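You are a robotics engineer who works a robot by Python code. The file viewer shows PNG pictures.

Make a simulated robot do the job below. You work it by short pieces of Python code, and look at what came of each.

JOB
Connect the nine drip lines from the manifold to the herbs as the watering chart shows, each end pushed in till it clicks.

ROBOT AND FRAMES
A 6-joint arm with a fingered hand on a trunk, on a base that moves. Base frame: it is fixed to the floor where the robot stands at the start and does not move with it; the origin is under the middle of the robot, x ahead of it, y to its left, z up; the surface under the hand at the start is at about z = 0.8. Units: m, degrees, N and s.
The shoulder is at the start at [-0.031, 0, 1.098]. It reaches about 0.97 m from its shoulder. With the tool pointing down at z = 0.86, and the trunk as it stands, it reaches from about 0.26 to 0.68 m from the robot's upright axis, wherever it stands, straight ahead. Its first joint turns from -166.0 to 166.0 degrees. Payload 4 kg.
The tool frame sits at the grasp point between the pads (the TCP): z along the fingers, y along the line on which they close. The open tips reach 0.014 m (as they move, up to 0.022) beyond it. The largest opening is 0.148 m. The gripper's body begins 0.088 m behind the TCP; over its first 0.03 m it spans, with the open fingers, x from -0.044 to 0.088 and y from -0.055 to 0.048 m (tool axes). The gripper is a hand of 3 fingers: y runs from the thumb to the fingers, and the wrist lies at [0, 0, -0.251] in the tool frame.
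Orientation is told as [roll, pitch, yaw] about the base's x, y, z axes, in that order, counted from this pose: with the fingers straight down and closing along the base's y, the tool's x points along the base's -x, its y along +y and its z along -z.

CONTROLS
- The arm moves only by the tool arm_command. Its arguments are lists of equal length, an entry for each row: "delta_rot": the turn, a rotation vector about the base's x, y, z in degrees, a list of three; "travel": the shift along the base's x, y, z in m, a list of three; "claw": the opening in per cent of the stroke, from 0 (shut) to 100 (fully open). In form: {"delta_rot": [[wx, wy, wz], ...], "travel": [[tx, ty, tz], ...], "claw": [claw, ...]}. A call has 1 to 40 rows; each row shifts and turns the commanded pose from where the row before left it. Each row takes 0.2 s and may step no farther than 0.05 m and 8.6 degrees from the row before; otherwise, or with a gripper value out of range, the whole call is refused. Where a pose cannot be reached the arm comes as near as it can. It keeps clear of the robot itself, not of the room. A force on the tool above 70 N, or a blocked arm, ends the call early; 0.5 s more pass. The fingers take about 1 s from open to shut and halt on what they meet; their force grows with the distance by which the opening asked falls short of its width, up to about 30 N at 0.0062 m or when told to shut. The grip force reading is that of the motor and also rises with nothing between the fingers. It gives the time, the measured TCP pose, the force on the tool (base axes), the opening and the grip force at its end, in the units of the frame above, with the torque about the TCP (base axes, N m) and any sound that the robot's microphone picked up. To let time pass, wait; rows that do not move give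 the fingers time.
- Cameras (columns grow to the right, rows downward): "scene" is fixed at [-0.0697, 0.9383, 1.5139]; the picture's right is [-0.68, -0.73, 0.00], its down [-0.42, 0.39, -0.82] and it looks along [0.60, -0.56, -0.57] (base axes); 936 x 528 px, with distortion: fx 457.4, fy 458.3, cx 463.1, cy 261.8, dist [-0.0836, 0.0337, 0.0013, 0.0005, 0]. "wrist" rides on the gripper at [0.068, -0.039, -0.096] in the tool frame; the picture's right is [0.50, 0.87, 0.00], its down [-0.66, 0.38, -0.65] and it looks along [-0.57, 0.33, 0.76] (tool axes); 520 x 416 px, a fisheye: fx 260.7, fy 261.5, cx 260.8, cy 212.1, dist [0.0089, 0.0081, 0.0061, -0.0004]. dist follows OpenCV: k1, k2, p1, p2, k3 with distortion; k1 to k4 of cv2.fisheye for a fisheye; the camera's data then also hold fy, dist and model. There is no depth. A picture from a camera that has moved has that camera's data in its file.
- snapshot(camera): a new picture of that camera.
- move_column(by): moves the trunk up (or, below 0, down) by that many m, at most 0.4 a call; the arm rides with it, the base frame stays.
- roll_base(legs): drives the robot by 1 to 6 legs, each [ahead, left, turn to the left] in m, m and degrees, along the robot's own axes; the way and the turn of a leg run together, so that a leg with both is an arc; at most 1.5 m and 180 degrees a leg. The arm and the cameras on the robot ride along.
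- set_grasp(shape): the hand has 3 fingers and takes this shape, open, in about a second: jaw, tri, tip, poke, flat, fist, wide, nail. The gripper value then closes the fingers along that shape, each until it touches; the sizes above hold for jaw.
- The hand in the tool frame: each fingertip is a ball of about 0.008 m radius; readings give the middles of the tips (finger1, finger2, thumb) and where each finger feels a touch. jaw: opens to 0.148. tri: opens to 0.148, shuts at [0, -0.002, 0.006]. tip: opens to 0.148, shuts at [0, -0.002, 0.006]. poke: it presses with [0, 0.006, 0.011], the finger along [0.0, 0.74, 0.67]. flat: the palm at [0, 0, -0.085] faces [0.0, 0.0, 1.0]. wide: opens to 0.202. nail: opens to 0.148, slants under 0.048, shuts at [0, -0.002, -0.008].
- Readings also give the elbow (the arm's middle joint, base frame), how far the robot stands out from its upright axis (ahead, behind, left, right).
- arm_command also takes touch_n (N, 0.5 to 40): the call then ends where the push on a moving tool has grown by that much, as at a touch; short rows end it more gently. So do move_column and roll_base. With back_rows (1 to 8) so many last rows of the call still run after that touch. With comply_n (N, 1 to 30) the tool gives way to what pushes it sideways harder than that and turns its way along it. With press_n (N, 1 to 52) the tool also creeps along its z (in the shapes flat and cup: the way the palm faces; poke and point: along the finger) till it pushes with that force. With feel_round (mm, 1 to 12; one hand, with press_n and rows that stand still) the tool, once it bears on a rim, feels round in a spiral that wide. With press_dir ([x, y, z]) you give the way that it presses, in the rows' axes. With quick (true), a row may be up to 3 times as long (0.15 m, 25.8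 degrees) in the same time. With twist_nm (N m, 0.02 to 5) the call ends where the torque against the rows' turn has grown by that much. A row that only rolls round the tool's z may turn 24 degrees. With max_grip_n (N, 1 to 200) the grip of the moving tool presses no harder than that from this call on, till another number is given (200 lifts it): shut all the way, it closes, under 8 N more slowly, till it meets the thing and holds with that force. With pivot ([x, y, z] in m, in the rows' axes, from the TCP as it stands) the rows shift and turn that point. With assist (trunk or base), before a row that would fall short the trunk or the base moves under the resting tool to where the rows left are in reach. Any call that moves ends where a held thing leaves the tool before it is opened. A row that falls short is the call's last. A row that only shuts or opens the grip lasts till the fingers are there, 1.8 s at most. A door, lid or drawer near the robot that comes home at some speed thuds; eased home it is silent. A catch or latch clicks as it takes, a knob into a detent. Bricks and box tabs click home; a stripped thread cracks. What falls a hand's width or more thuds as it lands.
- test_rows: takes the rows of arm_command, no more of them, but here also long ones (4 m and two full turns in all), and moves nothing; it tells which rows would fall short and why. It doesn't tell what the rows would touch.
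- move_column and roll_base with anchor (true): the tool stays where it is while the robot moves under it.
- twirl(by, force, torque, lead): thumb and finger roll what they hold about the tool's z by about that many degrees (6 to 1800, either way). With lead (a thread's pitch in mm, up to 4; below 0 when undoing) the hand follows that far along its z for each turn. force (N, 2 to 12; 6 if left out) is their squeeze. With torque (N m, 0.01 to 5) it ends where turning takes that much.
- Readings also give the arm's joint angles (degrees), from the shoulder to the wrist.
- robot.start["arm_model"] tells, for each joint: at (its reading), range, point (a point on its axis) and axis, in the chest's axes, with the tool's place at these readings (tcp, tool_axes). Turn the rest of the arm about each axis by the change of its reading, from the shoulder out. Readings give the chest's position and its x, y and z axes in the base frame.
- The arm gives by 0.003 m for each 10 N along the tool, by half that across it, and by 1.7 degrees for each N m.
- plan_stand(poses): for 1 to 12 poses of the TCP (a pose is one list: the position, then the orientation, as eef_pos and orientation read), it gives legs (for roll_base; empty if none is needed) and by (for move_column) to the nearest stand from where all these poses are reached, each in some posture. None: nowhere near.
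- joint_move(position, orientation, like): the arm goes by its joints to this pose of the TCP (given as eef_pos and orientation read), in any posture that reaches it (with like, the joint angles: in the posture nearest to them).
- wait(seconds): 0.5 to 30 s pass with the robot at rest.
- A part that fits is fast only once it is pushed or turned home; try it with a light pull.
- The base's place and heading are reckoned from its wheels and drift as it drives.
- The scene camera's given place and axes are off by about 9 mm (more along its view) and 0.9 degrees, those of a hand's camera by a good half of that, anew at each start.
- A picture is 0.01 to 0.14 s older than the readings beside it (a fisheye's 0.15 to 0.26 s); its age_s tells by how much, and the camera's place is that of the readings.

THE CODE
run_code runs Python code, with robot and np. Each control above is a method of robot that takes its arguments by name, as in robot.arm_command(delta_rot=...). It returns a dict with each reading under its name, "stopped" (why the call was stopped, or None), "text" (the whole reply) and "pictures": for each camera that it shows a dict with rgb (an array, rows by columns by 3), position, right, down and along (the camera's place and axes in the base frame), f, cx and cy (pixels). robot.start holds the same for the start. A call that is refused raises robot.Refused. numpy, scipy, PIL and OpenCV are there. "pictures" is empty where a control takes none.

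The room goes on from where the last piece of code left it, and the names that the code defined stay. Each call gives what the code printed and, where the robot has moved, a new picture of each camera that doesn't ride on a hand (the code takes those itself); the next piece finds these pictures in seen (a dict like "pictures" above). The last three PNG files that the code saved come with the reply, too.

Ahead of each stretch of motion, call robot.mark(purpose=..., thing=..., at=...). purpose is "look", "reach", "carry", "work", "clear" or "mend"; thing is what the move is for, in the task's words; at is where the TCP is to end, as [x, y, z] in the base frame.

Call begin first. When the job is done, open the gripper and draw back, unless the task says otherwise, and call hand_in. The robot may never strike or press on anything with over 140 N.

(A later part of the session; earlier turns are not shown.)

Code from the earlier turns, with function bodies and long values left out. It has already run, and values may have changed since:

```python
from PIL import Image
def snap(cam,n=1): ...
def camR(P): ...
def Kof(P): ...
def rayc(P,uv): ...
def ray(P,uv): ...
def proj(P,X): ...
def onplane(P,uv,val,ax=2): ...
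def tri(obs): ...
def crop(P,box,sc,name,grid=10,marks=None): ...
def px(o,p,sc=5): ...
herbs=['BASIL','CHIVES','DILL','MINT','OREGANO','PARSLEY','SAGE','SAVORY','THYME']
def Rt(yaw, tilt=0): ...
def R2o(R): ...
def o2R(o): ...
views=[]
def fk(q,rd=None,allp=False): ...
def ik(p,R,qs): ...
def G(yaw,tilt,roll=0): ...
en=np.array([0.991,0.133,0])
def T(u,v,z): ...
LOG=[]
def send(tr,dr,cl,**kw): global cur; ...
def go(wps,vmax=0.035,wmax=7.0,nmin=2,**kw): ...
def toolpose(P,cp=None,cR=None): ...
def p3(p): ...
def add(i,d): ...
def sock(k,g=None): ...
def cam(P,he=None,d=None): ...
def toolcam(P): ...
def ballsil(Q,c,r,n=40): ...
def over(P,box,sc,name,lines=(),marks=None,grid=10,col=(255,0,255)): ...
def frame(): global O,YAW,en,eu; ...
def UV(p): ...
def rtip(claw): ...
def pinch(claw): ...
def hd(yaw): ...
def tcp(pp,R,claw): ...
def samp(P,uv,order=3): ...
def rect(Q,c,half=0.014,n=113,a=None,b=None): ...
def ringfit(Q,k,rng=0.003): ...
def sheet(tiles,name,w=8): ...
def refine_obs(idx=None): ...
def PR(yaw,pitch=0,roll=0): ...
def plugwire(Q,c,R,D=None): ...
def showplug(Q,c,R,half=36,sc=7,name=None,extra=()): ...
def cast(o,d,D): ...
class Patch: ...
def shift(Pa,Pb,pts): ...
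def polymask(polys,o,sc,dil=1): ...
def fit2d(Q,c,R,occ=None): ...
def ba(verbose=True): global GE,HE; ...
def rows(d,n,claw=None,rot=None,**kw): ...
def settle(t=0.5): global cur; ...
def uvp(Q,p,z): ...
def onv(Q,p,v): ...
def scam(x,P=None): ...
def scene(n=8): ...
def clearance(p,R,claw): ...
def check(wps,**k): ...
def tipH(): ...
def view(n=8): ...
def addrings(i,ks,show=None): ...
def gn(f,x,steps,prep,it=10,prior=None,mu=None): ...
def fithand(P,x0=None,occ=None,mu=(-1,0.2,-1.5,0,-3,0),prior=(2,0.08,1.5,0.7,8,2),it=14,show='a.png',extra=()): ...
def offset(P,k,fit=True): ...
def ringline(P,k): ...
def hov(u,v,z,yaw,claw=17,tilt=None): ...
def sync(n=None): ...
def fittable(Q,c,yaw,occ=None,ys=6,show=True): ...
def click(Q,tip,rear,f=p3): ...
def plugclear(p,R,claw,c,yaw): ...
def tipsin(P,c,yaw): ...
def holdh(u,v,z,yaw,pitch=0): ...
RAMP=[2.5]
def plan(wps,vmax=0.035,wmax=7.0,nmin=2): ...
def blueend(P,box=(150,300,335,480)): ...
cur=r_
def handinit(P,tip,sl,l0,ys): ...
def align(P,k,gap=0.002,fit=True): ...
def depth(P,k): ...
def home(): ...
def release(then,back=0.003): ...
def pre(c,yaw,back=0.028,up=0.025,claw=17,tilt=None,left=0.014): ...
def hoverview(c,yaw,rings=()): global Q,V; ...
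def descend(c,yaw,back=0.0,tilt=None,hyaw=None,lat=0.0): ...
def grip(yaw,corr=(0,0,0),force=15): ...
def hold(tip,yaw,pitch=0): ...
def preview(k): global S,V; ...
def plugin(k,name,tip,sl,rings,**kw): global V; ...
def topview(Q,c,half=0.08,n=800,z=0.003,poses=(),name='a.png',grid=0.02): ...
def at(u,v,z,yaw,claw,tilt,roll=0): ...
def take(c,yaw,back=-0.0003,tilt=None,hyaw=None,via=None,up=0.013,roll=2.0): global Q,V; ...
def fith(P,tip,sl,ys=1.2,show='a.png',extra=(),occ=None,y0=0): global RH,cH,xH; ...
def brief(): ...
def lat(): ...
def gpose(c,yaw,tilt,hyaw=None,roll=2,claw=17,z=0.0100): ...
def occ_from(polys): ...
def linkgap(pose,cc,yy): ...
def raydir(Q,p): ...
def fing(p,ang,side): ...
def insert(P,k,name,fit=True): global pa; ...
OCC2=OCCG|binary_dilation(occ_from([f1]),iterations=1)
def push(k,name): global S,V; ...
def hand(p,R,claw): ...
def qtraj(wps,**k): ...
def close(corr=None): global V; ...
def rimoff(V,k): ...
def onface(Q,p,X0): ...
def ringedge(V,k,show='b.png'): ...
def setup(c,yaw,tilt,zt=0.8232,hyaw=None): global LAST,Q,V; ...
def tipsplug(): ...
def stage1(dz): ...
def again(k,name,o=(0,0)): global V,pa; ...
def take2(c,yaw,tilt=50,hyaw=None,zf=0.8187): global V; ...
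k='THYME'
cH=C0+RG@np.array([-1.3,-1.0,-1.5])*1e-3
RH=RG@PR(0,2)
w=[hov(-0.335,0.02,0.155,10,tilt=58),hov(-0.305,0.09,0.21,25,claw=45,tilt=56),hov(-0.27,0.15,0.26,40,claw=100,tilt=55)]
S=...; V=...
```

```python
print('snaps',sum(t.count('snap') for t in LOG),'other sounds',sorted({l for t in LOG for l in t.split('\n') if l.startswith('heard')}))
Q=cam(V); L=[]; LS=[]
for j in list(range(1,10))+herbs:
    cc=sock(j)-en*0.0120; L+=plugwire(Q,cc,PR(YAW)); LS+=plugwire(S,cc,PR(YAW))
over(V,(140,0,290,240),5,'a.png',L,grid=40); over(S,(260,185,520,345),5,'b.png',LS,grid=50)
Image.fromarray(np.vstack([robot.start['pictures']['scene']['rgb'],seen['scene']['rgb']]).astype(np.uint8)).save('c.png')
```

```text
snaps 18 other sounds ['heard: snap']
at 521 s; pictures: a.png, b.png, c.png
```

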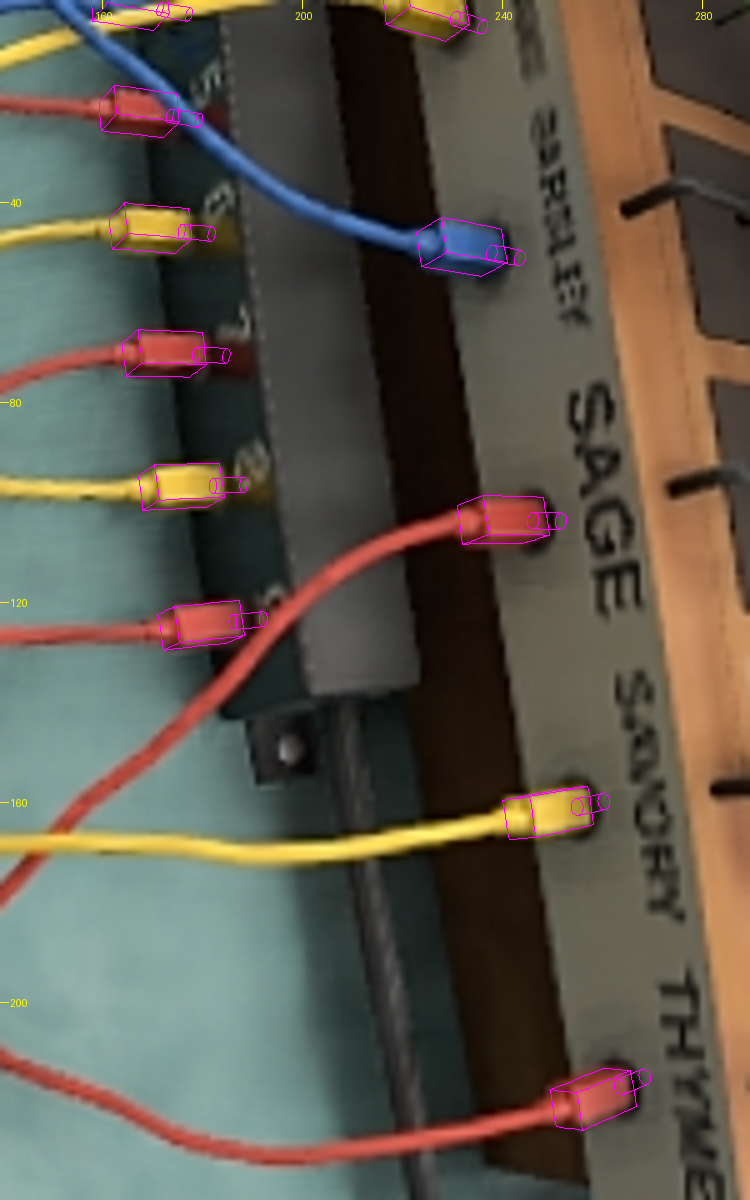

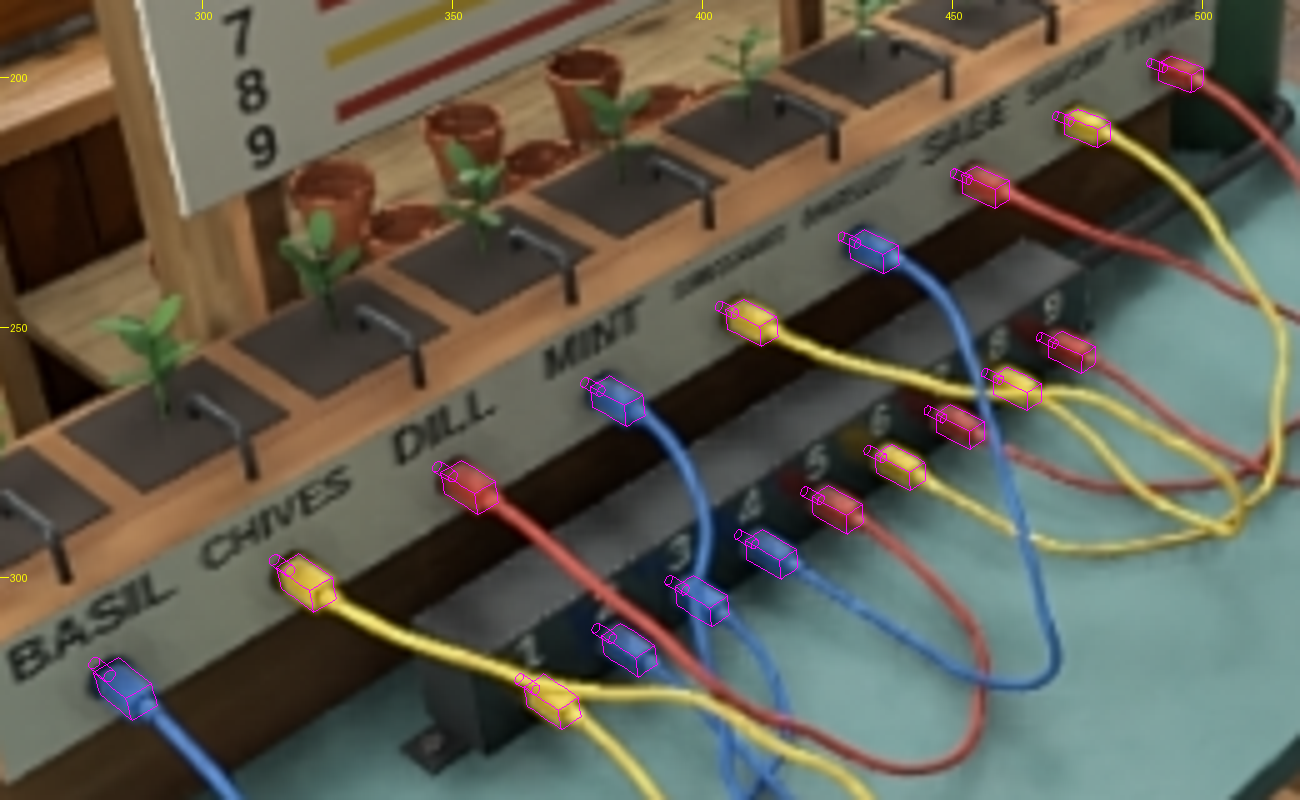

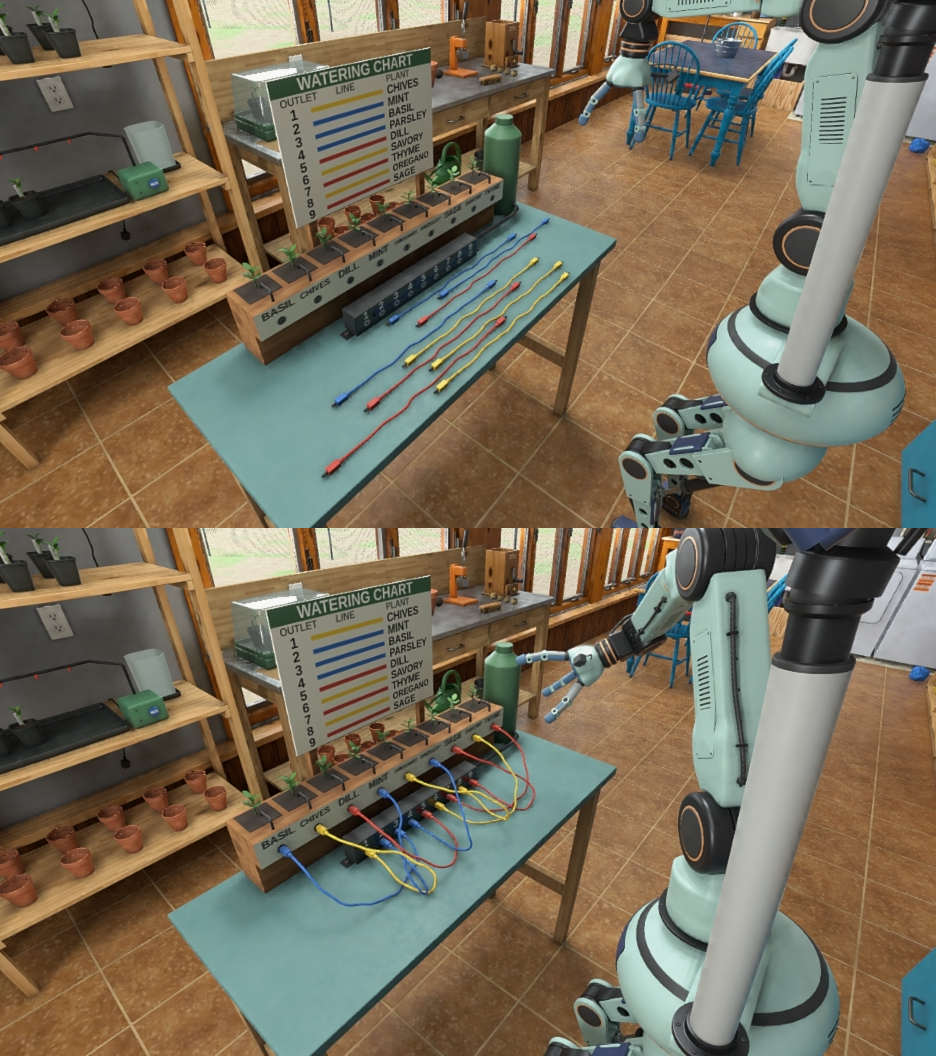

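Request:
hand_in()

```text
Handed in.
```

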